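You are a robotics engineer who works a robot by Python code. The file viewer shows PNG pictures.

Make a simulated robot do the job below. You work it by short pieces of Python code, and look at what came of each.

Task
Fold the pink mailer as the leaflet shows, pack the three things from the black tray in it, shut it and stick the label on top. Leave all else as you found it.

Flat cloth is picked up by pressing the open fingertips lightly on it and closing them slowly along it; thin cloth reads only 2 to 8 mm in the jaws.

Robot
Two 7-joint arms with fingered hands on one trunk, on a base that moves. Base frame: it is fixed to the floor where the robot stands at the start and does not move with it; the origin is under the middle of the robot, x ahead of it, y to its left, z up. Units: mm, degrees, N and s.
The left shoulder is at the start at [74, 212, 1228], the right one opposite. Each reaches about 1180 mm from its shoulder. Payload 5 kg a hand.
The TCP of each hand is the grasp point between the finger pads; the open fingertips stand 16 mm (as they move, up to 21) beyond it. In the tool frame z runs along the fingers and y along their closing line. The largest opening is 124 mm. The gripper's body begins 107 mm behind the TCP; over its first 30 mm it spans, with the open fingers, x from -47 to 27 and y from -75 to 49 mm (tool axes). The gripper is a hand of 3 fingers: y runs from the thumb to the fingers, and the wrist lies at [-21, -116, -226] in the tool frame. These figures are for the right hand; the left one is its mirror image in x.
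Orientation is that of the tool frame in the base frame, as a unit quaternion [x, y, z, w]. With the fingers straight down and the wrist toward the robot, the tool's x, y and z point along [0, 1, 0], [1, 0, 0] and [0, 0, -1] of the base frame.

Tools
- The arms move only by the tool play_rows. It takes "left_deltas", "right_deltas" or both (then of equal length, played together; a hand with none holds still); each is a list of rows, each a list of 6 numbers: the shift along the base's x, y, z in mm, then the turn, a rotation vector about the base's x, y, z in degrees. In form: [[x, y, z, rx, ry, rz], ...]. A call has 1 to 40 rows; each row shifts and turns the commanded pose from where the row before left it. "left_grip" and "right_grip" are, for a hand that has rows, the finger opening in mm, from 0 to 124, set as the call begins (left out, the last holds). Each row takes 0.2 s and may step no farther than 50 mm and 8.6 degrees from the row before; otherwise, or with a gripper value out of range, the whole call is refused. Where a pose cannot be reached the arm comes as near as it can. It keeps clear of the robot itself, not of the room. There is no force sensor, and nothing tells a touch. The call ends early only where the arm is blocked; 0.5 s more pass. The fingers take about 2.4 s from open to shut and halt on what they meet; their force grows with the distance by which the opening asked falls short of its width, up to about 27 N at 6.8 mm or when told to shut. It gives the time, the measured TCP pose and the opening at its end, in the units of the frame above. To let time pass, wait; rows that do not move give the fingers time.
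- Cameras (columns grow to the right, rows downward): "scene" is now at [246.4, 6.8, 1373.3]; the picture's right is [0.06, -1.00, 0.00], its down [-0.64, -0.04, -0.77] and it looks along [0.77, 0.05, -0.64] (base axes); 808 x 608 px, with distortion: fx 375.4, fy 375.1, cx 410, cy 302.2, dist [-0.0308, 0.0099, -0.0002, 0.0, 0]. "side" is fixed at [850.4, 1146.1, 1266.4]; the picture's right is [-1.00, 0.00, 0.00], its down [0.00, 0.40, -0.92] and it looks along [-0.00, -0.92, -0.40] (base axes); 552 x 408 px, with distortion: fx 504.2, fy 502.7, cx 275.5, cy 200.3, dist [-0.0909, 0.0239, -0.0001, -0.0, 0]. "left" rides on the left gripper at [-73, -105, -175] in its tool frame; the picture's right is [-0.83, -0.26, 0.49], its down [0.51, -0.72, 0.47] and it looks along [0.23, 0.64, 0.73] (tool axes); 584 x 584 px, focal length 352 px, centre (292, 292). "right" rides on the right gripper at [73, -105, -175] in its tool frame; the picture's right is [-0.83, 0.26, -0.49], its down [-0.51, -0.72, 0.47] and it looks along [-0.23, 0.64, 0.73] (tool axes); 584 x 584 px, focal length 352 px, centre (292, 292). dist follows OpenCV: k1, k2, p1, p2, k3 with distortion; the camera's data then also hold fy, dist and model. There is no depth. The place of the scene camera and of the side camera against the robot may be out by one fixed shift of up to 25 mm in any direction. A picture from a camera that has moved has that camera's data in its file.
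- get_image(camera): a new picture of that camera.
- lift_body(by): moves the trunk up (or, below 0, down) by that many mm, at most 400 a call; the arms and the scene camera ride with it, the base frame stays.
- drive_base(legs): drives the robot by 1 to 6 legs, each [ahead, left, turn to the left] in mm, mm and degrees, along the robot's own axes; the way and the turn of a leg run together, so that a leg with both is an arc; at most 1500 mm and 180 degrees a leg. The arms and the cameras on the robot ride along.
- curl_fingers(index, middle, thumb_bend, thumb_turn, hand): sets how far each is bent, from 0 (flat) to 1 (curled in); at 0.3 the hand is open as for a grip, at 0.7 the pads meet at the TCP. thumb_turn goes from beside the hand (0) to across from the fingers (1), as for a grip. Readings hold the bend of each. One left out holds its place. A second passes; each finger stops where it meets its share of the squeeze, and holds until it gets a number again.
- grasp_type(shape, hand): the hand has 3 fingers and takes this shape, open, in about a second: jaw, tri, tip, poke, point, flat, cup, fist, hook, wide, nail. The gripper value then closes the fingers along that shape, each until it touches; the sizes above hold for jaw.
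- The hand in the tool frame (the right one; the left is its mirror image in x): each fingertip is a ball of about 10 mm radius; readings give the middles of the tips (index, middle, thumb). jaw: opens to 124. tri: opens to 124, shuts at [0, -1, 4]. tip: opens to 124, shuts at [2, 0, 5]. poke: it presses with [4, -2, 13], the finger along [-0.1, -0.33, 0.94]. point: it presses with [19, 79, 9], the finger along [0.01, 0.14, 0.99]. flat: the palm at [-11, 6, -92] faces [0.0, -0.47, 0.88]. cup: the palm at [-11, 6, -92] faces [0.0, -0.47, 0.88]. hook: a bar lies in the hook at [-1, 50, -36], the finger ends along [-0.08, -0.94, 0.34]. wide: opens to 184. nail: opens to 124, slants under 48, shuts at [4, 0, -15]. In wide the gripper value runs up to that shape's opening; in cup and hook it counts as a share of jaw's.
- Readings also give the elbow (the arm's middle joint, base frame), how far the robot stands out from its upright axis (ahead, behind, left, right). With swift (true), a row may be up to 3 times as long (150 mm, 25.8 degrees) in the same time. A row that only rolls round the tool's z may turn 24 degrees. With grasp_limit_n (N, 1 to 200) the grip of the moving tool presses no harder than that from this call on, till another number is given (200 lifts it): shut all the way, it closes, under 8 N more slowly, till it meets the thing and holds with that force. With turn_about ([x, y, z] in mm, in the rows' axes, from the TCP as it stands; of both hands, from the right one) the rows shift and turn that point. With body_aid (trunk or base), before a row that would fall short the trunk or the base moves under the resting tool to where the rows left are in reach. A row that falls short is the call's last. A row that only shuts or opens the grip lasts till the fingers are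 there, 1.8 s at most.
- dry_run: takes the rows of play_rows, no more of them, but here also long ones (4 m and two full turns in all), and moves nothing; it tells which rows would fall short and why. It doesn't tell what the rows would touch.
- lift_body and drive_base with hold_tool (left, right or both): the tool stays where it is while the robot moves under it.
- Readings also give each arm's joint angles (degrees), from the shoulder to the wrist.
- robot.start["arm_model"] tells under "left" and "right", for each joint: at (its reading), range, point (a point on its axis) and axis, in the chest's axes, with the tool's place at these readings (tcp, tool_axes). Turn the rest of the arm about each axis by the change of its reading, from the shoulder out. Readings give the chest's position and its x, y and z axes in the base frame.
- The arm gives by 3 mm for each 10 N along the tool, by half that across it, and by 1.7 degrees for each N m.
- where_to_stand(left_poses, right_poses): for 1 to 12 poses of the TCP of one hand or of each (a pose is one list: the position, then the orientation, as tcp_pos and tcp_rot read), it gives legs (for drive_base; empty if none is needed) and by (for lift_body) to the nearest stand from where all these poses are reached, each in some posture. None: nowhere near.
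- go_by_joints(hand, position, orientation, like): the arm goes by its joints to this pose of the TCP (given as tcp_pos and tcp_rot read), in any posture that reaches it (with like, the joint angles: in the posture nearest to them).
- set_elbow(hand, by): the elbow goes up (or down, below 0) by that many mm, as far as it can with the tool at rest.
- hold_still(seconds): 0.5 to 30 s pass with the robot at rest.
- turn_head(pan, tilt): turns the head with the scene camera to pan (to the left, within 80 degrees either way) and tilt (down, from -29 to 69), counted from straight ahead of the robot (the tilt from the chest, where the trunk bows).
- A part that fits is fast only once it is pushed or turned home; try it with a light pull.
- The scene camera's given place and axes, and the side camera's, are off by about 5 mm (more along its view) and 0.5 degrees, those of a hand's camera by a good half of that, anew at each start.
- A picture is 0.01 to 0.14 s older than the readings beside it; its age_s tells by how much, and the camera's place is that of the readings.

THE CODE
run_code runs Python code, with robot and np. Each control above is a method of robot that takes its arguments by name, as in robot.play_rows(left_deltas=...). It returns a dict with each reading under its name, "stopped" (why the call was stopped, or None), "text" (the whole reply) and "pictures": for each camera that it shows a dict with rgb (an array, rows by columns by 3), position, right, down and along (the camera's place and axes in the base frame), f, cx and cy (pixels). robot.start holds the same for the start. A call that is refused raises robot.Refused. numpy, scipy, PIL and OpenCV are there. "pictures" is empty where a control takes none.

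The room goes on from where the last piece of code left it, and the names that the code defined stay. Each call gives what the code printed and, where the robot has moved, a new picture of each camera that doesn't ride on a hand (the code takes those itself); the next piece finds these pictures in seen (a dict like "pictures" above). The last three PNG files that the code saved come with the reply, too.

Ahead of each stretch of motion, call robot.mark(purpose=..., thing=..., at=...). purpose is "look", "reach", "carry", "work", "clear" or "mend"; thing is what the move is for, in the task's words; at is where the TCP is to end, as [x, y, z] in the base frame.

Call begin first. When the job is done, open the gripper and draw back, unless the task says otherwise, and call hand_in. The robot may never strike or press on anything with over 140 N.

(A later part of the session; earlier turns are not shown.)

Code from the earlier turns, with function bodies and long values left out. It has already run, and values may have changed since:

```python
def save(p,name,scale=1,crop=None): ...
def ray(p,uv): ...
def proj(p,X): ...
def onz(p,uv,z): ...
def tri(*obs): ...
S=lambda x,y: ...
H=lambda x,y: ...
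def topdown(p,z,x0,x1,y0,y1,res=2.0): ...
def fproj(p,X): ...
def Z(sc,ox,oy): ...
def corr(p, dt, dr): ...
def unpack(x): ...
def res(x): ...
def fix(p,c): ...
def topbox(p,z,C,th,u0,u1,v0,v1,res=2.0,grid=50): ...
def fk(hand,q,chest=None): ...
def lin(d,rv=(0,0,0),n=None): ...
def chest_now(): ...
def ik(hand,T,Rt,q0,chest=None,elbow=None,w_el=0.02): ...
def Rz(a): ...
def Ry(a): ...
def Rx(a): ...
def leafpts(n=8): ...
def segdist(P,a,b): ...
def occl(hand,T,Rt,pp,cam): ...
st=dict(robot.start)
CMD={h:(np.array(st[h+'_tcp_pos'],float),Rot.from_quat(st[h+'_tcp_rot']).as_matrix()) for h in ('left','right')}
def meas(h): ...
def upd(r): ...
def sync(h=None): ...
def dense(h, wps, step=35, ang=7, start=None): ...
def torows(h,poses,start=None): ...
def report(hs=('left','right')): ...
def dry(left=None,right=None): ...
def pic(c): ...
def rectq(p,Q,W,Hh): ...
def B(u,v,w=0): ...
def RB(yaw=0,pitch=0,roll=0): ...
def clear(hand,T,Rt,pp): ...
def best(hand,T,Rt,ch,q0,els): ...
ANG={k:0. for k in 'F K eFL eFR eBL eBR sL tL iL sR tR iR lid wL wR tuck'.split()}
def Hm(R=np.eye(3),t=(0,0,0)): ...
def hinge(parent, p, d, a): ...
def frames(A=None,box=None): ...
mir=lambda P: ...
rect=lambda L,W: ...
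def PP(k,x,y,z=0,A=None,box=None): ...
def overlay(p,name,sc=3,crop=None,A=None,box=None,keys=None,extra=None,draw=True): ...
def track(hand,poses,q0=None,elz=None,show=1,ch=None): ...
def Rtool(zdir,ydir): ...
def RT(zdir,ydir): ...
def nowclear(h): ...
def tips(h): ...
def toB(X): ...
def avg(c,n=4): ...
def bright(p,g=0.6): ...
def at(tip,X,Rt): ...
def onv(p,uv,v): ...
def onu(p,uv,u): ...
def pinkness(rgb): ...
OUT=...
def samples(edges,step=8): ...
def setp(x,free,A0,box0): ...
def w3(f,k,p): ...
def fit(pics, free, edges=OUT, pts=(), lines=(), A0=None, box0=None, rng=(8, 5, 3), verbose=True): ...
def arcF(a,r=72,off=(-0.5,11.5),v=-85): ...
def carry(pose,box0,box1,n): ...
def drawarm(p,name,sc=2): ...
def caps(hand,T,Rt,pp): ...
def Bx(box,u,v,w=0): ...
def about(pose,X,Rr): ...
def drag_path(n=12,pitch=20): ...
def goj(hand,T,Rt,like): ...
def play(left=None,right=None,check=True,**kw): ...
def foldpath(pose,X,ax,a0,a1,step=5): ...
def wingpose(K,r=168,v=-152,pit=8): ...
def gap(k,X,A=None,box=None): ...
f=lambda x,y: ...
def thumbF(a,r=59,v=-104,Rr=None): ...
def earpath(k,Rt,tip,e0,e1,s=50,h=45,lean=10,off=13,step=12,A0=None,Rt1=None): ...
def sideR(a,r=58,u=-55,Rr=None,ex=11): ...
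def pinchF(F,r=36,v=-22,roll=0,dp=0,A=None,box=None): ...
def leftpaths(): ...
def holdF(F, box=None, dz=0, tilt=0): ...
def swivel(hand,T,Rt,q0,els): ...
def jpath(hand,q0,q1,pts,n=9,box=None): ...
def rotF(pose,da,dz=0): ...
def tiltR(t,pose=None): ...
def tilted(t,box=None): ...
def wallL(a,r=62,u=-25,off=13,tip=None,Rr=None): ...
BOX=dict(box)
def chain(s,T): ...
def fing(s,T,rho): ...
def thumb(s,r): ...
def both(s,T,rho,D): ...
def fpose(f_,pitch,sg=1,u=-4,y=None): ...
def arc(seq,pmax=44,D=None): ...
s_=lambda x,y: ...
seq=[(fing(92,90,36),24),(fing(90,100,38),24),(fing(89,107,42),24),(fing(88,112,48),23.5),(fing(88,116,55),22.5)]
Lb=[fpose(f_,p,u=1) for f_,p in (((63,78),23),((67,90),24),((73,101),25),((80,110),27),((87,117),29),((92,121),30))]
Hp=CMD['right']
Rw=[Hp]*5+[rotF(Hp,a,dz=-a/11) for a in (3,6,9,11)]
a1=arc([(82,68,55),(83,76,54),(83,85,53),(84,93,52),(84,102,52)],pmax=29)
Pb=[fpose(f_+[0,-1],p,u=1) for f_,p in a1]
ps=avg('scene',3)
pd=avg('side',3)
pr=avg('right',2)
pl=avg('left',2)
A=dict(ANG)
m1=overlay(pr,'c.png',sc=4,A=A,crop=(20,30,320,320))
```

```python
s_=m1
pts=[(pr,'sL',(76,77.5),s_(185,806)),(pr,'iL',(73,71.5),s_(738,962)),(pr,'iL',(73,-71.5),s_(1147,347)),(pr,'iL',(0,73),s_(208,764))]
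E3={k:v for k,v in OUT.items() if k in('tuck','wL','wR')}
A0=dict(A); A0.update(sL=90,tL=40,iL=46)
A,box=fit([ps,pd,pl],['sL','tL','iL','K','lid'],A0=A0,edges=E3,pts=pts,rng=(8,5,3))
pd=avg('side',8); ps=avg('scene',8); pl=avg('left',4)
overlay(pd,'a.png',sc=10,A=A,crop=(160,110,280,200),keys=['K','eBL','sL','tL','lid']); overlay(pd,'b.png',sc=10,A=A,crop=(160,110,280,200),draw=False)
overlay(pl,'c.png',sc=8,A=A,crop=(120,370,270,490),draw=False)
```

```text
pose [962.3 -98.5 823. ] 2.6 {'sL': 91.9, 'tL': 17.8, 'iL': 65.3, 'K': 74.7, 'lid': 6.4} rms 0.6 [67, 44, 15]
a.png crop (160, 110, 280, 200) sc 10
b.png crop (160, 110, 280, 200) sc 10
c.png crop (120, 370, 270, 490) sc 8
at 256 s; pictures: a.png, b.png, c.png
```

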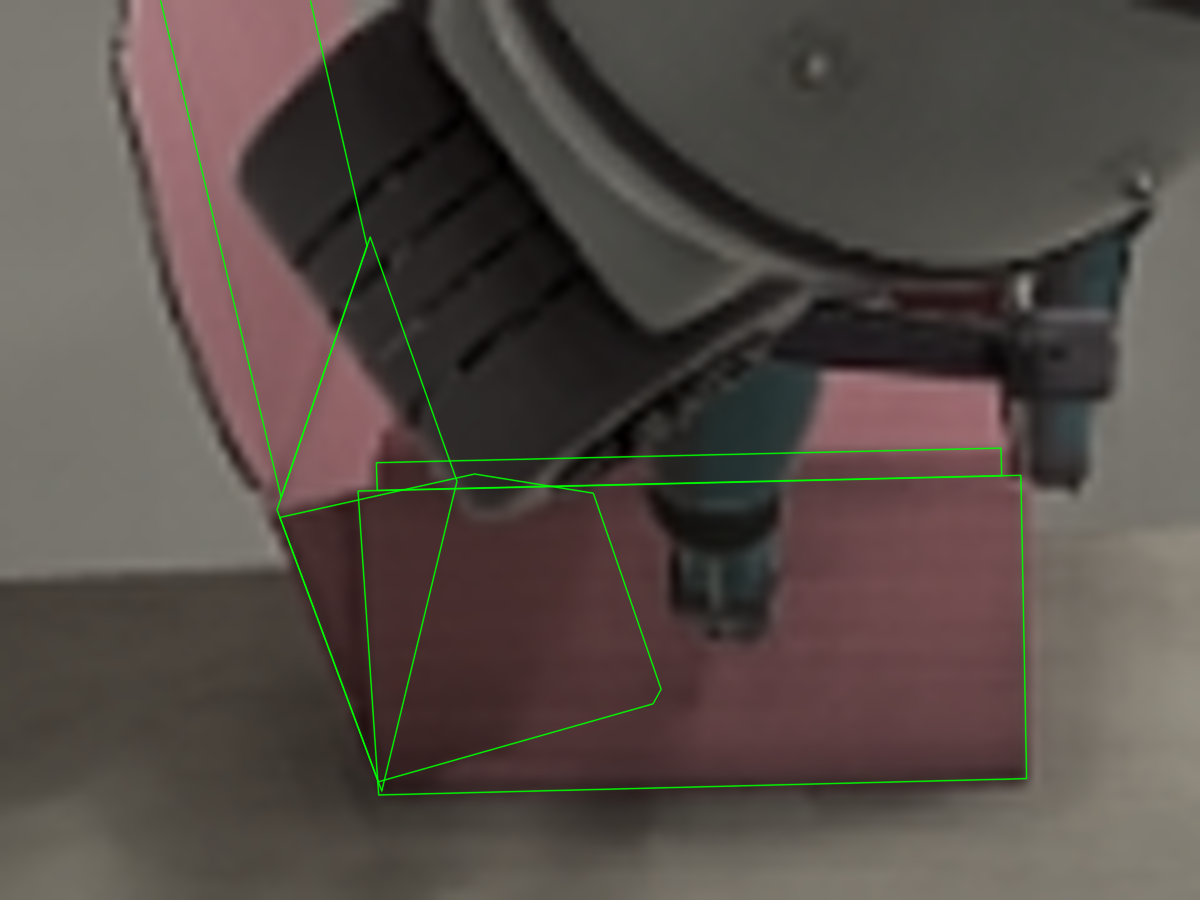

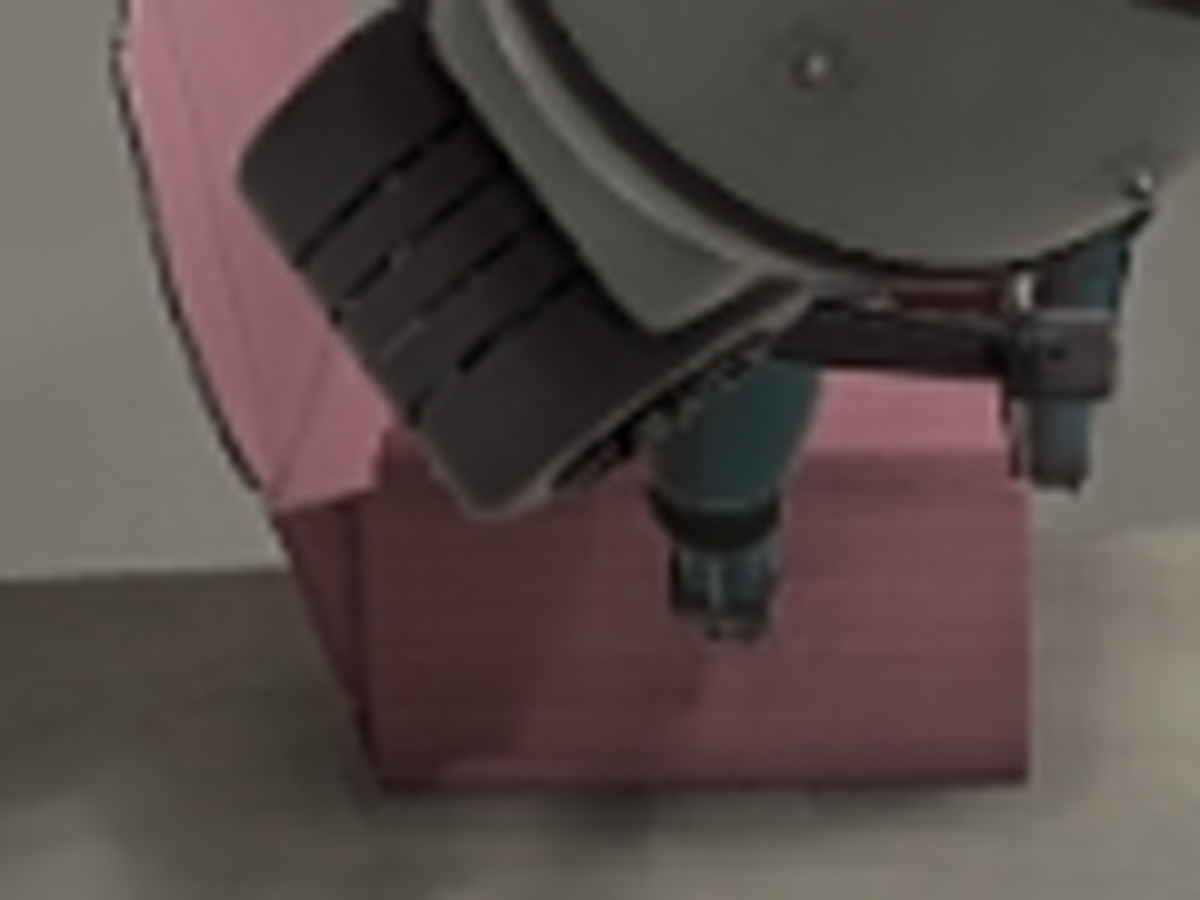

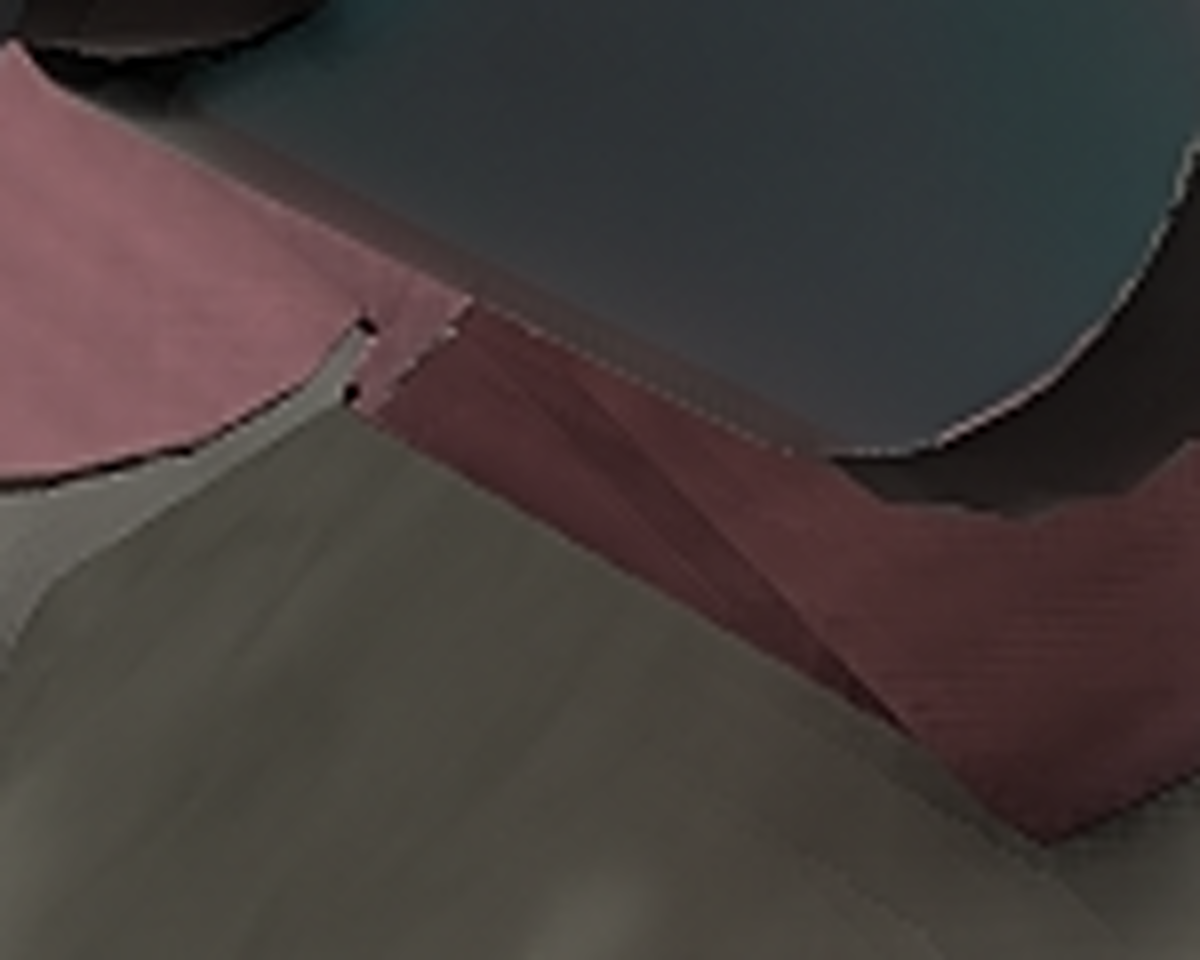

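```python
ANG.update(A)
Rsp=RB(0,0,65)
zsp=Rsp[:,2]; print(Rz(-BOX['th'])@Rsp)
SP=(B(3,-78,28),Rsp); pre=(SP[0]-zsp*92+[0,0,4],Rsp); print(toB(pre[0]))
up1=dense('right',[(B(-77,-24,50),CMD['right'][1],16),(B(-78,-32,104),RB(0,0,18),28)])
go=dense('right',[(B(-60,-115,122),RB(0,0,40)),(B(-15,-170,95),RB(0,0,58)),pre],start=up1[-1],step=35)
ap=dense('right',[SP],start=pre,step=15)
o=track('right',up1+go+ap,show=2)
d=dry(right=up1+go+ap)
```

```text
[[-0.   1.   0. ]
 [ 0.4  0.   0.9]
 [ 0.9  0.  -0.4]]
[   3.  -161.4   70.9]
0 [ 887. -125.  863.] [ 42.  48. -55. 109.  45. -63.  51.] 0.0 [ 515. -529. 1109.] {}
2 [ 886. -130.  900.] [ 40.  51. -52. 115.  41. -61.  56.] 0.0 [ 496. -545. 1116.] {}
4 [ 891. -155.  932.] [ 35.  56. -45. 117.  43. -52.  57.] 0.0 [ 458. -573. 1130.] {}
6 [ 902. -196.  940.] [ 30.  60. -40. 112.  61. -39.  47.] 0.0 [ 429. -595. 1150.] {}
8 [ 923. -234.  936.] [ 27.  60. -36. 102.  89. -32.  25.] 0.0 [ 417. -597. 1145.] {}
10 [ 955. -269.  918.] [ 25.  54. -31.  88. 115. -37.  -0.] 0.0 [ 424. -569. 1105.] {}
12 [ 972. -248.  888.] [ 27.  48. -32.  80. 125. -39. -10.] 0.0 [ 443. -537. 1074.] {}
14 [ 971. -224.  876.] [ 27.  47. -34.  81. 125. -37. -10.] 0.0 [ 446. -530. 1068.] {}
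16 [ 970. -200.  863.] [ 28.  46. -37.  81. 124. -34. -10.] 0.0 [ 451. -522. 1061.] {}
18 [ 969. -176.  851.] [ 28.  45. -39.  81. 124. -32. -10.] 0.0 [ 456. -513. 1055.] {}
every row is in reach
right fingertips at the last pose, as now bent (base frame): [[976.0, -169.0, 857.0], [977.0, -178.0, 835.0], [958.0, -173.0, 851.0]]
at 256 s; pictures: scene, side
```

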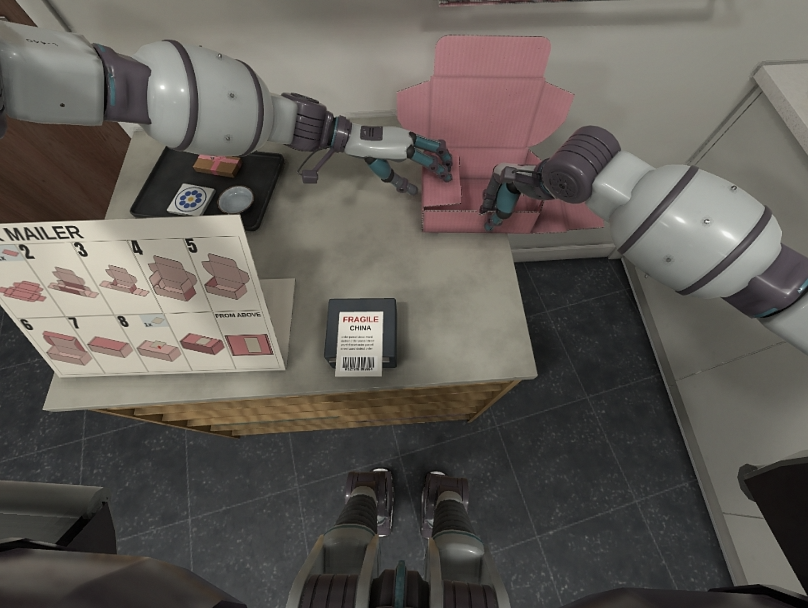

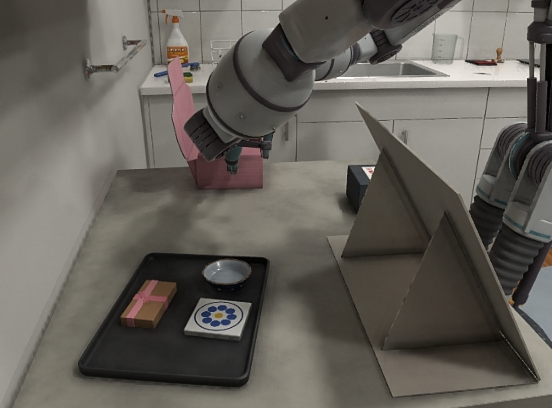

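```python
robot.mark(purpose='reach',thing="mailer's front and back walls",at=[float(x) for x in SP[0]])
p0=(CMD['right'][0]+[0,0,6.5],CMD['right'][1])
up1=[p0,p0,p0]+dense('right',[(B(-77,-24,55),CMD['right'][1],16),(B(-78,-32,104),RB(0,0,18),28)],start=p0)
r=play(right=up1+go,rg=124)
r=upd(robot.grasp_type(shape='wide',hand='right')); print(st['right_fingertips'],st['right_grip_width']); report()
ps=avg('scene',3); pd=avg('side',3); pr=avg('right',2); pl=avg('left',2)
overlay(ps,'a.png',sc=5,crop=(350,60,650,280)); m1=overlay(pr,'c.png',sc=2,crop=(0,0,584,584)); overlay(pl,'b.png',sc=2,crop=(0,100,584,550))
```

```text
right tcp [ 970.1 -257.4  892.9] err [-2.5  2.2 -1. ] [-0.1 -0.2  0. ] grip 116.5 elbow [441.3, -544.9, 1076.8] q [26.4, 49.4, -31.3, 80.8, 125.6, -39.6, -9.8]
[[8.8, 99.7, -18.2], [-16.1, 100.5, -17.3], [0.5, -102.9, -19.2]] 183.6
left tcp [955.   27.3 888.9] err [-2.6  1.   7.6] [-1.7 -0.6 -0.2] grip 68.9 elbow [707.8, 474.8, 1294.4] q [89.3, 34.0, -123.1, 79.8, 13.2, 37.3, 54.8]
right tcp [ 970.3 -257.3  894.7] err [-2.3  2.3  0.8] [-0.1 -0.2  0. ] grip 183.6 elbow [441.0, -543.5, 1080.7] q [26.5, 49.4, -31.3, 80.8, 125.5, -39.6, -9.7]
a.png crop (350, 60, 650, 280) sc 5
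c.png crop (0, 0, 584, 584) sc 2
b.png crop (0, 100, 584, 550) sc 2
at 262 s; pictures: scene, side, a.png, c.png, b.png
```

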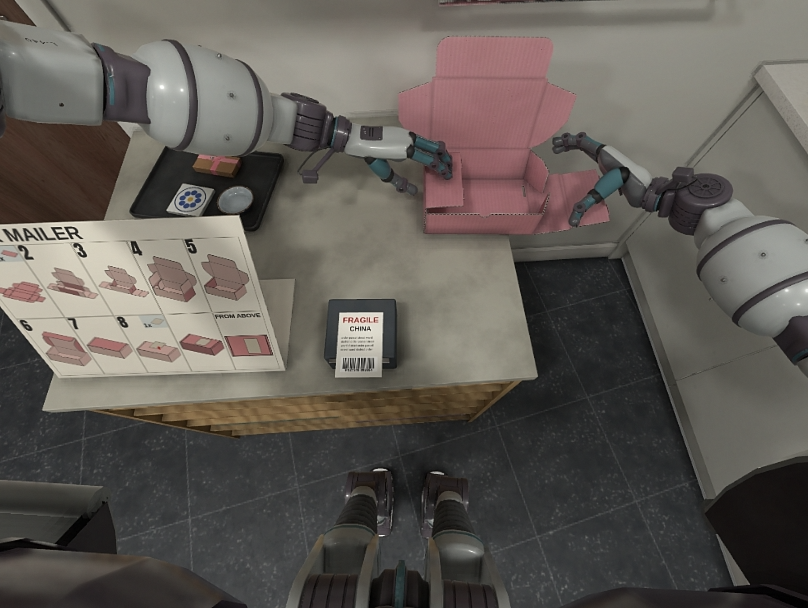

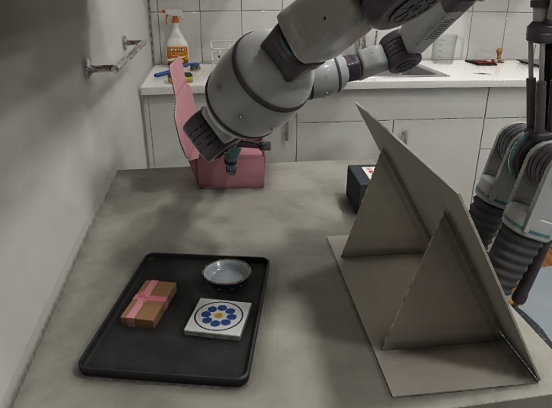

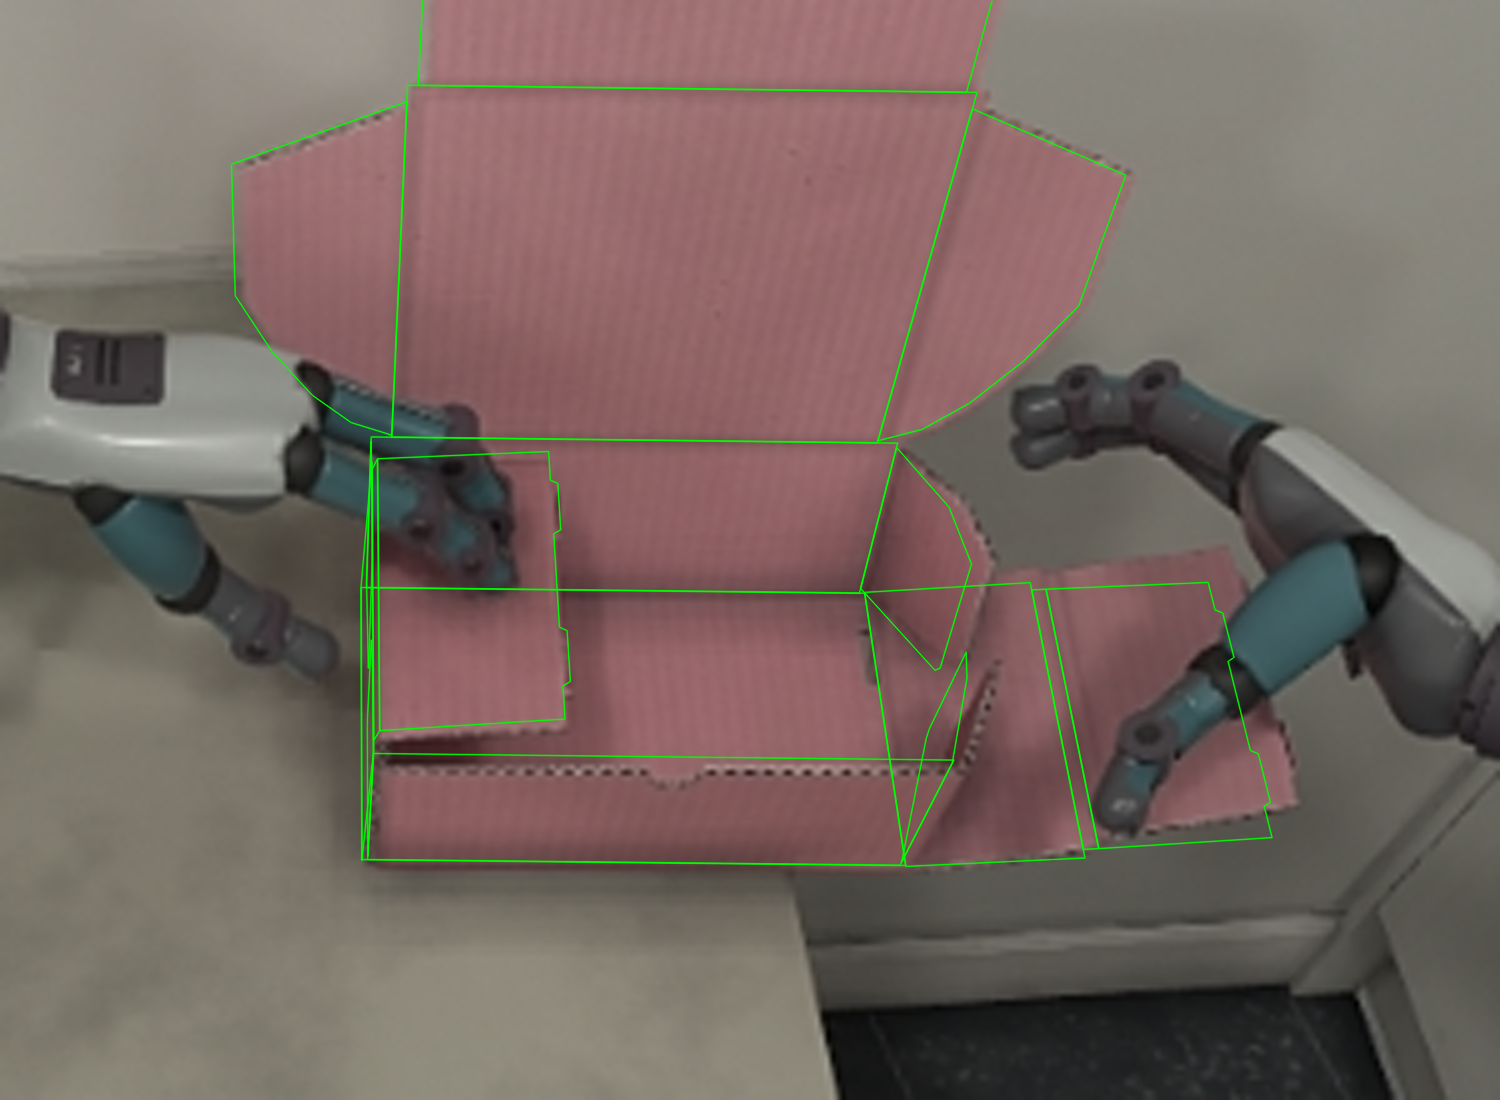

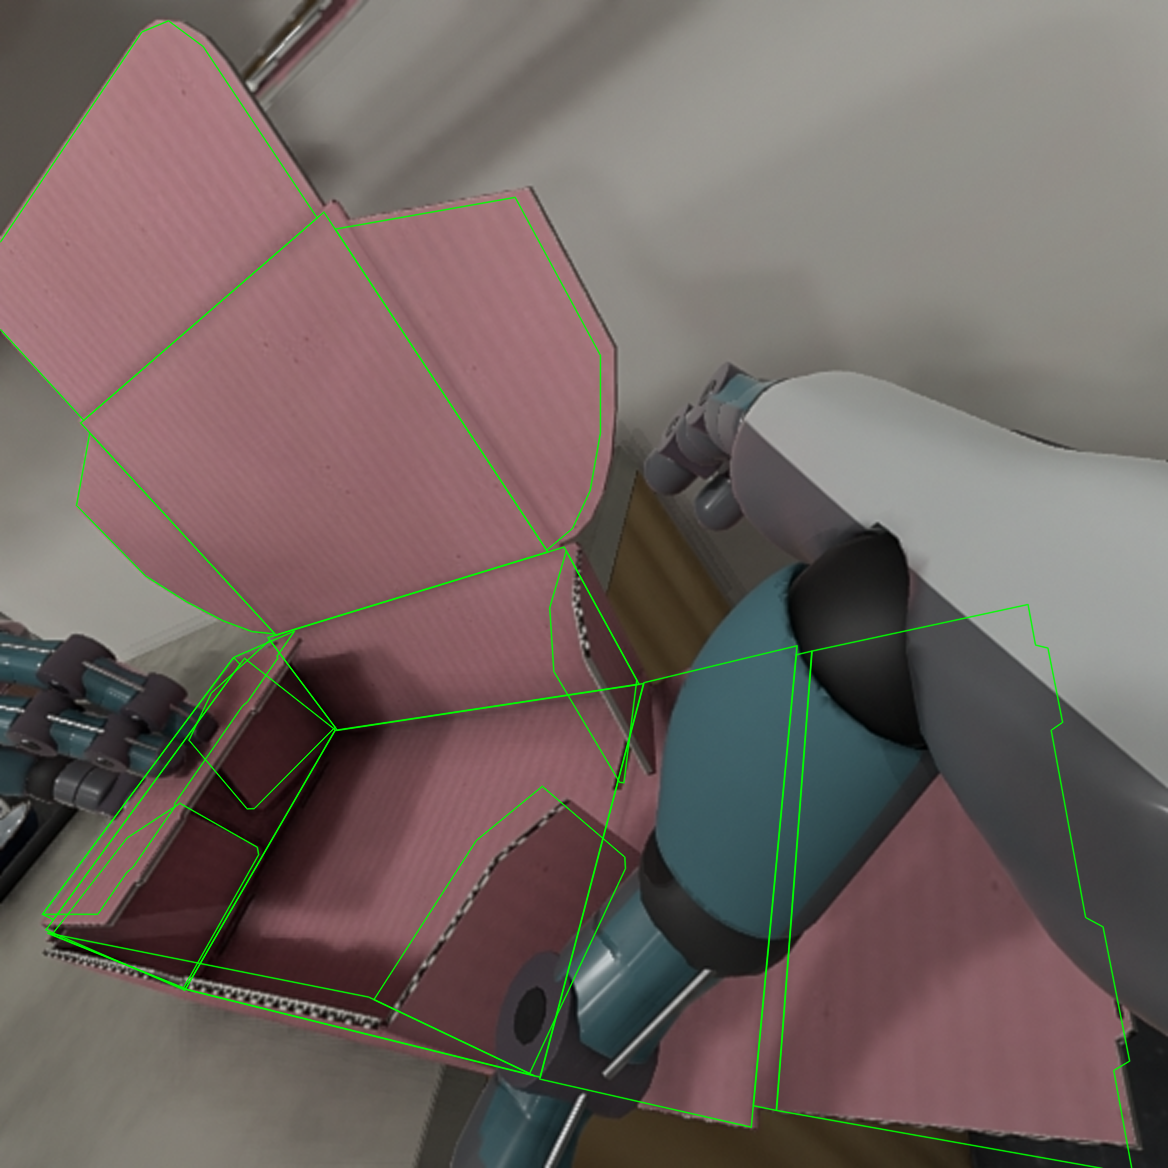

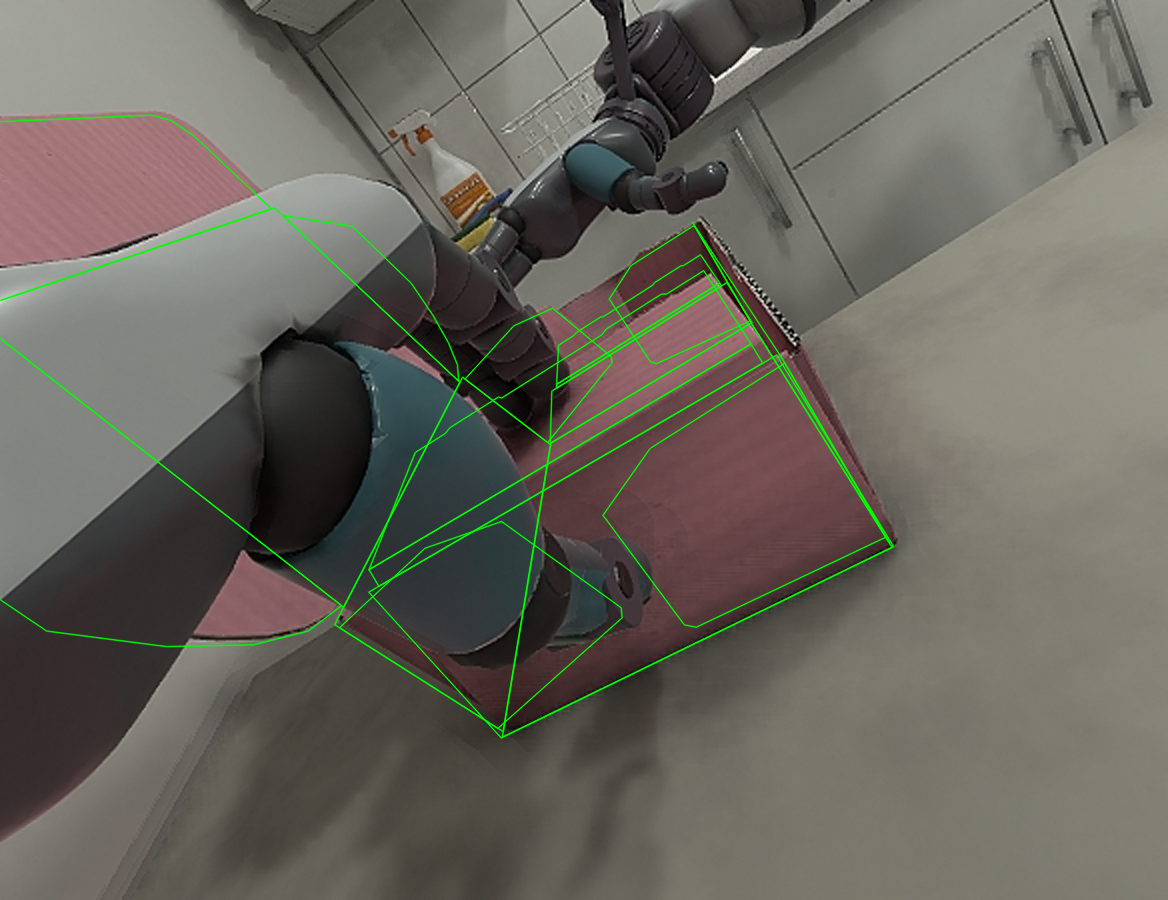

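```python
A=dict(ANG); A.update(F=85,sR=15,eFR=70,eBR=68)
E3={k:v for k,v in OUT.items() if k in('tuck','wL','wR','iR')}
pts=[(pr,'F',(74.5,116),m1(386,1026)),(pr,'F',(74.5,-116),m1(44,952)),(pr,'K',(74.5,-116),m1(578,544)),(pr,'floor',(77,-116),m1(650,684))]
A,box=fit([ps,pd,pr,pl],['x','y','th','K','lid','sR','F'],A0=A,edges=E3,pts=pts,rng=(8,5,3))
overlay(pr,'c.png',sc=2,A=A,box=box,crop=(0,0,584,584))
BOX=dict(box); ANG.update(A)
SP=(B(9,-78,27),Rsp)
ap=dense('right',[(SP[0]-zsp*70,Rsp),SP],step=14)
r=play(right=ap); print([toB(t).round(1) for t in tips('right')],st['right_fingertips'])
ps=avg('scene',3); pd=avg('side',3); pr=avg('right',2)
overlay(ps,'a.png',sc=5,crop=(350,60,650,280)); m1=overlay(pr,'b.png',sc=2,crop=(0,0,584,584))
```

```text
pose [ 960.2 -105.3  823. ] 3.09 {'K': 73.3, 'lid': 8.6, 'sR': 14.9, 'F': 85.6} rms 0.44 [84, 38, 60, 23]
c.png crop (0, 0, 584, 584) sc 2
right tcp [ 969.9 -184.6  850.7] err [-3.5 -1.9  0.7] [-0.2  0.5  1.3] grip 184.0 elbow [460.2, -508.3, 1045.3] q [27.9, 43.8, -35.6, 79.8, 121.3, -36.0, -9.0]
[array([106.4, -92.5,  41.9]), array([ 106.1, -100.8,   19.6]), array([-97.7, -98.9,  37.3])] [[7.6, 100.7, -19.3], [-16.1, 100.5, -17.3], [0.3, -103.4, -19.8]]
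a.png crop (350, 60, 650, 280) sc 5
b.png crop (0, 0, 584, 584) sc 2
at 264 s; pictures: scene, side, c.png, a.png, b.png
```

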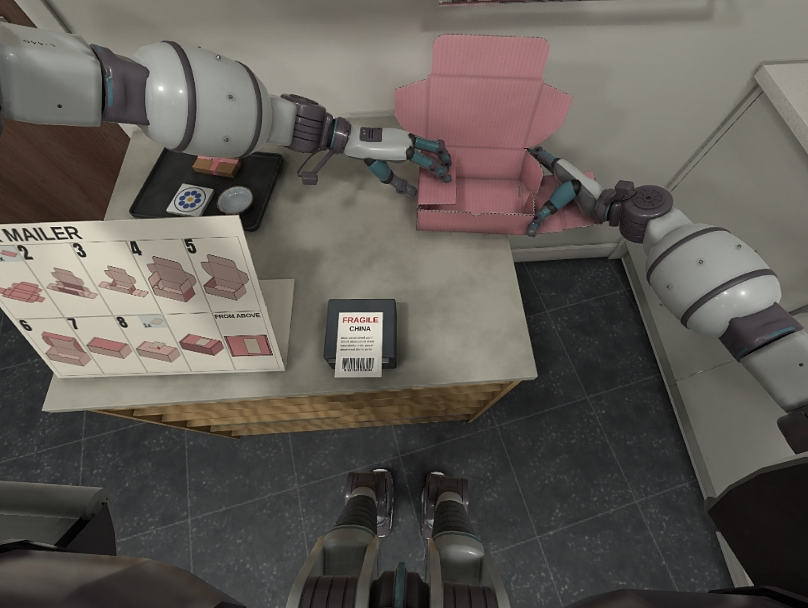

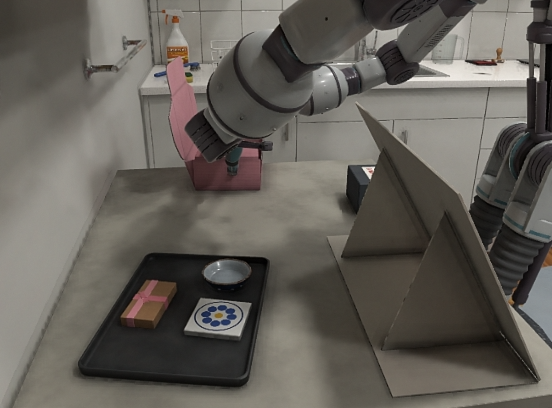

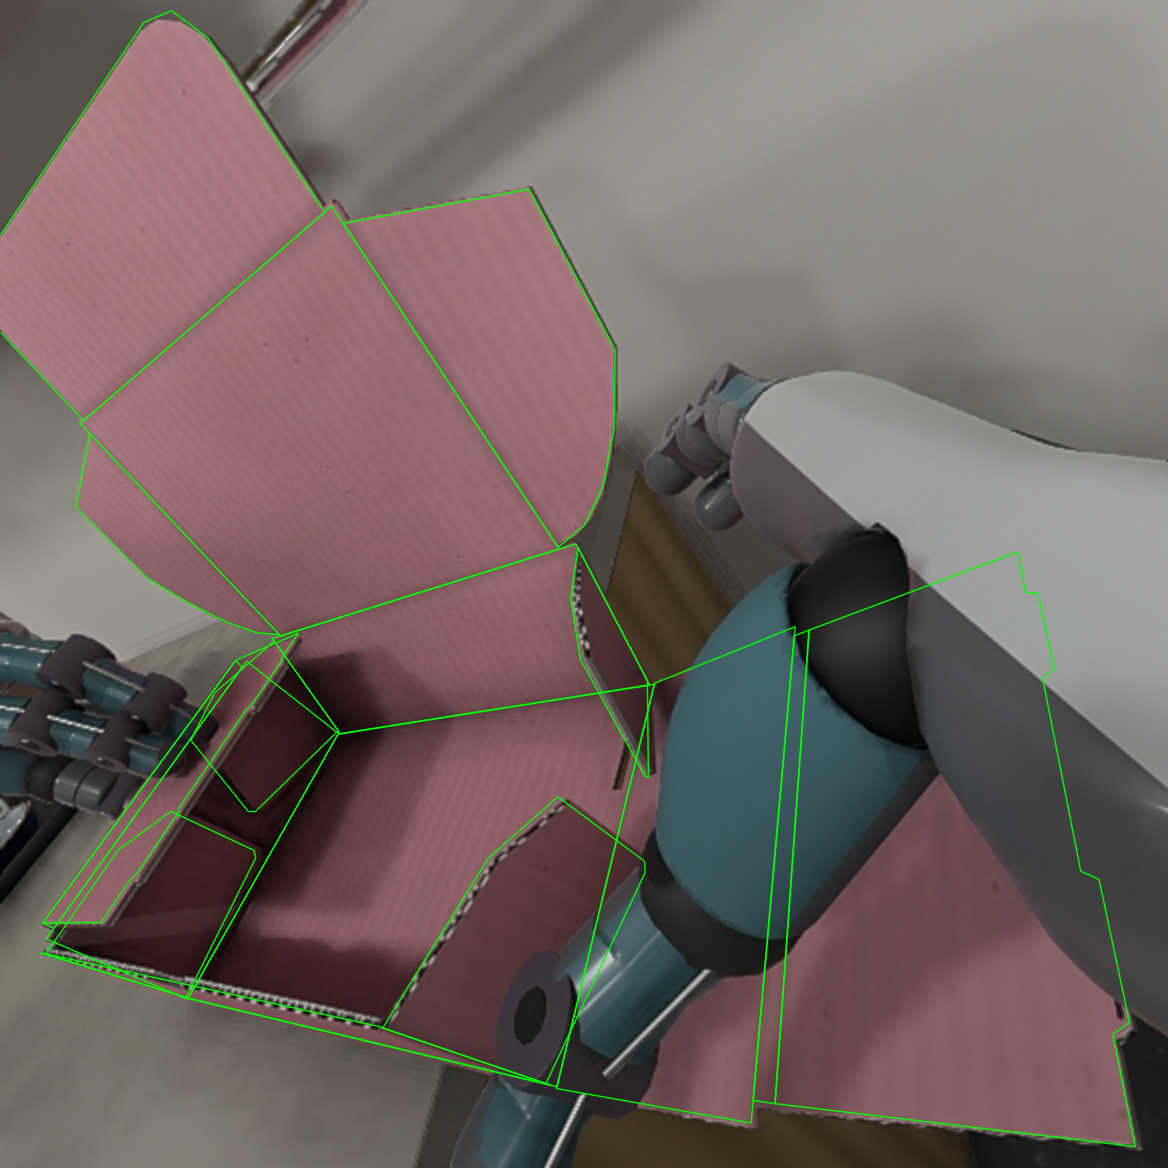

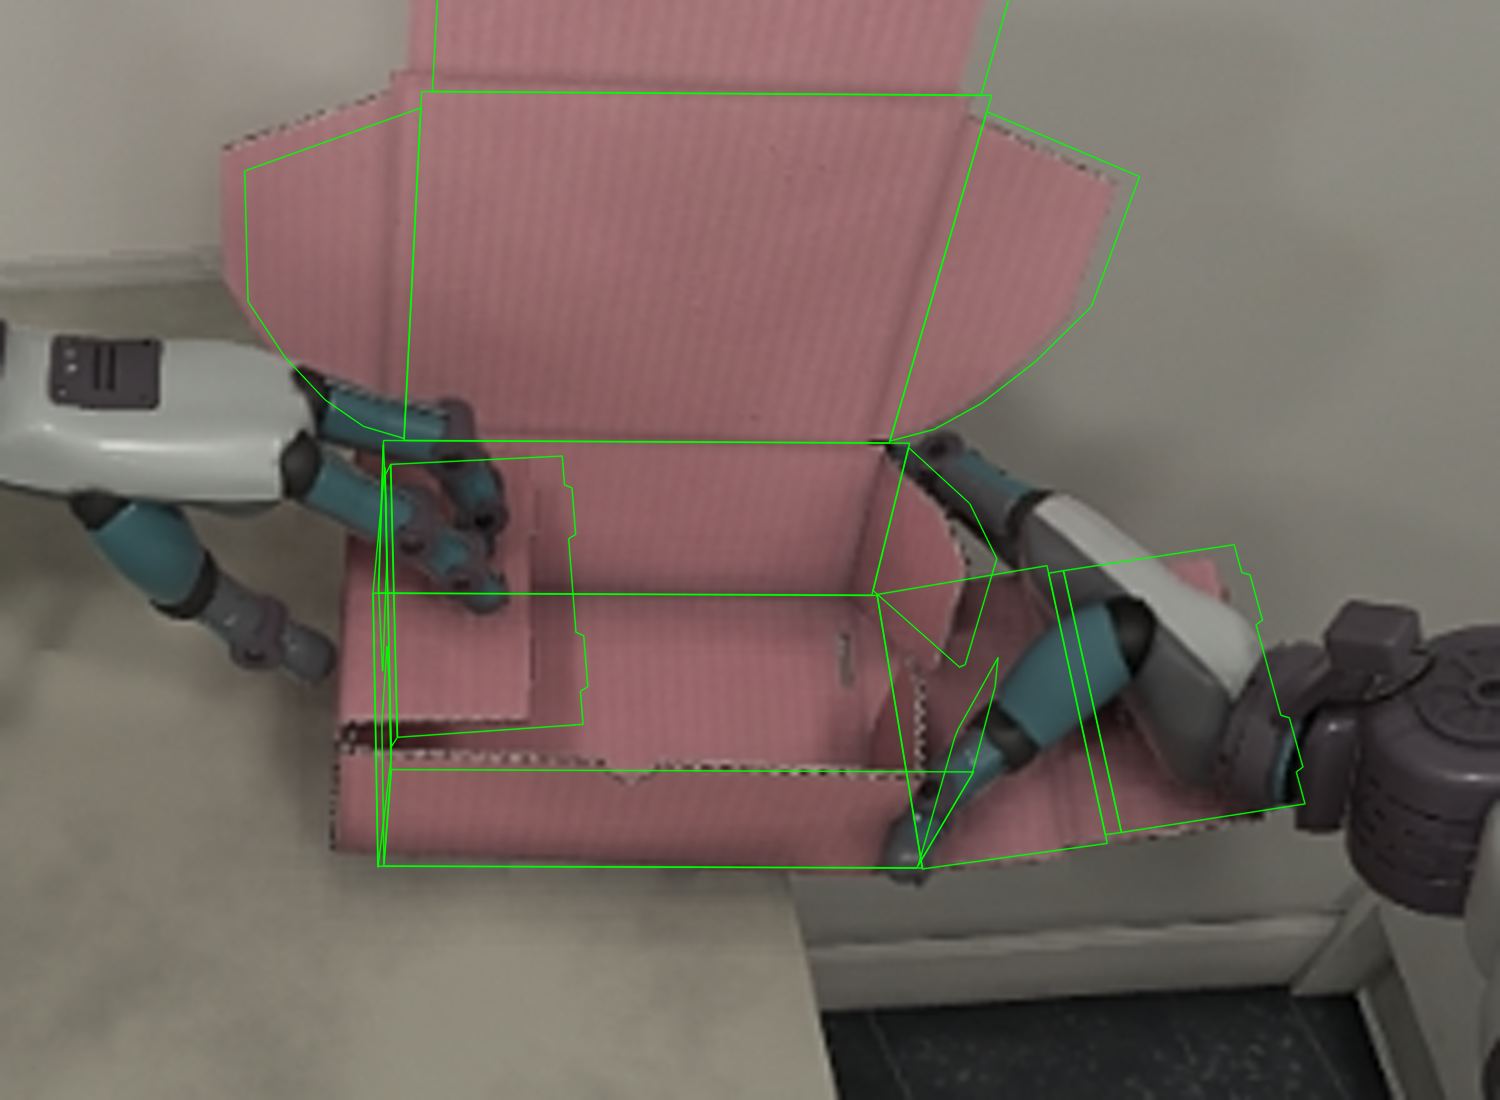

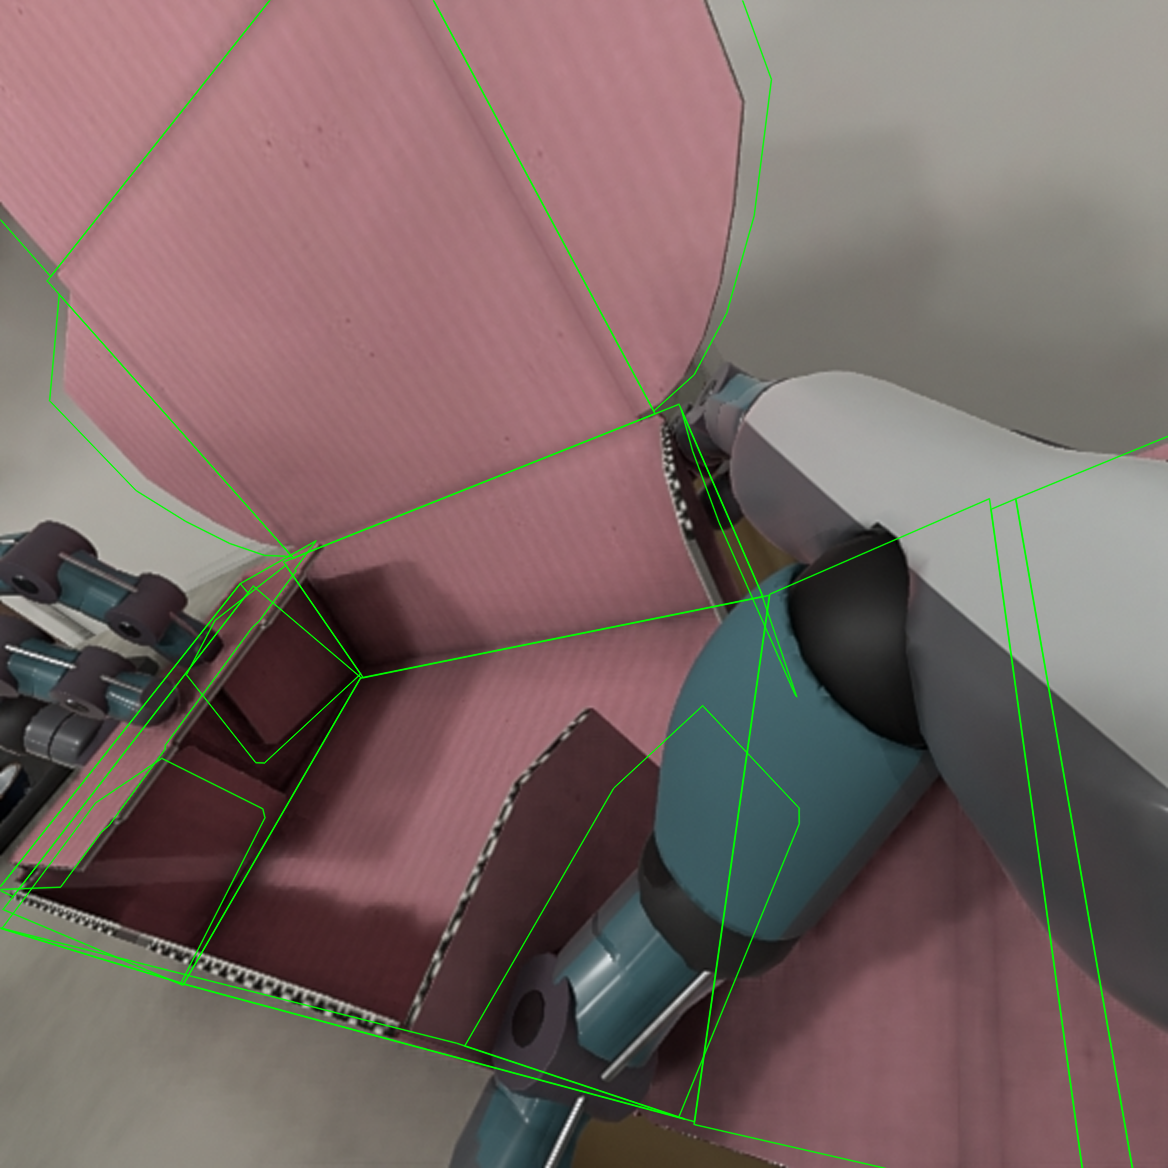

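```python
pl=avg('left',3)
m2=lambda x,y:(350+(x+.5)/5-.5,60+(y+.5)/5-.5)
A=dict(ANG); A.update(F=87,eFR=92,eBR=72,tL=25,iL=62,sL=90)
b0=dict(BOX); b0['C']=BOX['C']+[3,13,0]; b0['th']=0.5
pts=[(pr,'F',(74.5,116),m1(402,1030)),(pr,'F',(74.5,-116),m1(10,892)),(pr,'K',(74.5,-116),m1(664,420)),(ps,'floor',(-77,118.5),m2(335,850)),(ps,'iL',(73,71.5),m2(528,718)),(pr,'iL',(73,71.5),m1(82,868))]
A,box=fit([ps,pd,pr,pl],['x','y','th','K','lid','F','iL'],A0=A,box0=b0,edges={k:v for k,v in OUT.items() if k in('tuck','wL','wR')},pts=pts,rng=(12,8,5,3))
BOX=dict(box); ANG.update(A); report()
print([toB(t).round(1) for t in tips('right')],[toB(t).round(1) for t in tips('left')]); print(gap('iL',tips('left')).round(1),gap('K',tips('right')).round(1),gap('F',tips('right')).round(1))
overlay(ps,'a.png',sc=5,crop=(350,60,650,280)); m1=overlay(pr,'b.png',sc=2,crop=(0,0,584,584)); overlay(pl,'c.png',sc=2,crop=(0,100,584,550))
```

```text
pose [963.1 -89.  823. ] -0.33 {'K': 72.8, 'lid': 9.6, 'F': 86.9, 'iL': 63.1} rms 0.67 [67, 46, 19, 15]
left tcp [953.5  27.8 887.4] err [-4.1  1.5  6.1] [-1.8 -0.5  0.2] grip 64.7 elbow [707.8, 476.5, 1294.0] q [89.4, 34.3, -122.9, 80.2, 13.4, 36.8, 54.7]
right tcp [ 969.9 -184.6  850.7] err [-3.5 -1.9  0.7] [-0.2  0.5  1.3] grip 184.0 elbow [460.2, -508.3, 1045.3] q [27.9, 43.8, -35.6, 79.8, 121.3, -36.0, -9.0]
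[array([ 108.9, -102.4,   41.9]), array([ 109.1, -110.7,   19.6]), array([ -94.4, -120.9,   37.3])] [array([-14.6,  60.1,  92.3]), array([11.2, 65. , 92.8]), array([-18.6, 127. ,  52.7])]
[[ 56.   14.6  -8.5]
 [ 51.1 -11.2  -9.2]
 [-12.2  18.6  28.8]] [[  49.5 -102.4  -18.1]
 [  28.2 -110.7  -24.9]
 [ -15.1 -120.9  174.8]] [[ 31.7 102.4 187.9]
 [  9.4 110.7 186.9]
 [ 38.2 120.9 -15.3]]
a.png crop (350, 60, 650, 280) sc 5
b.png crop (0, 0, 584, 584) sc 2
c.png crop (0, 100, 584, 550) sc 2
at 264 s; pictures: a.png, b.png, c.png
```

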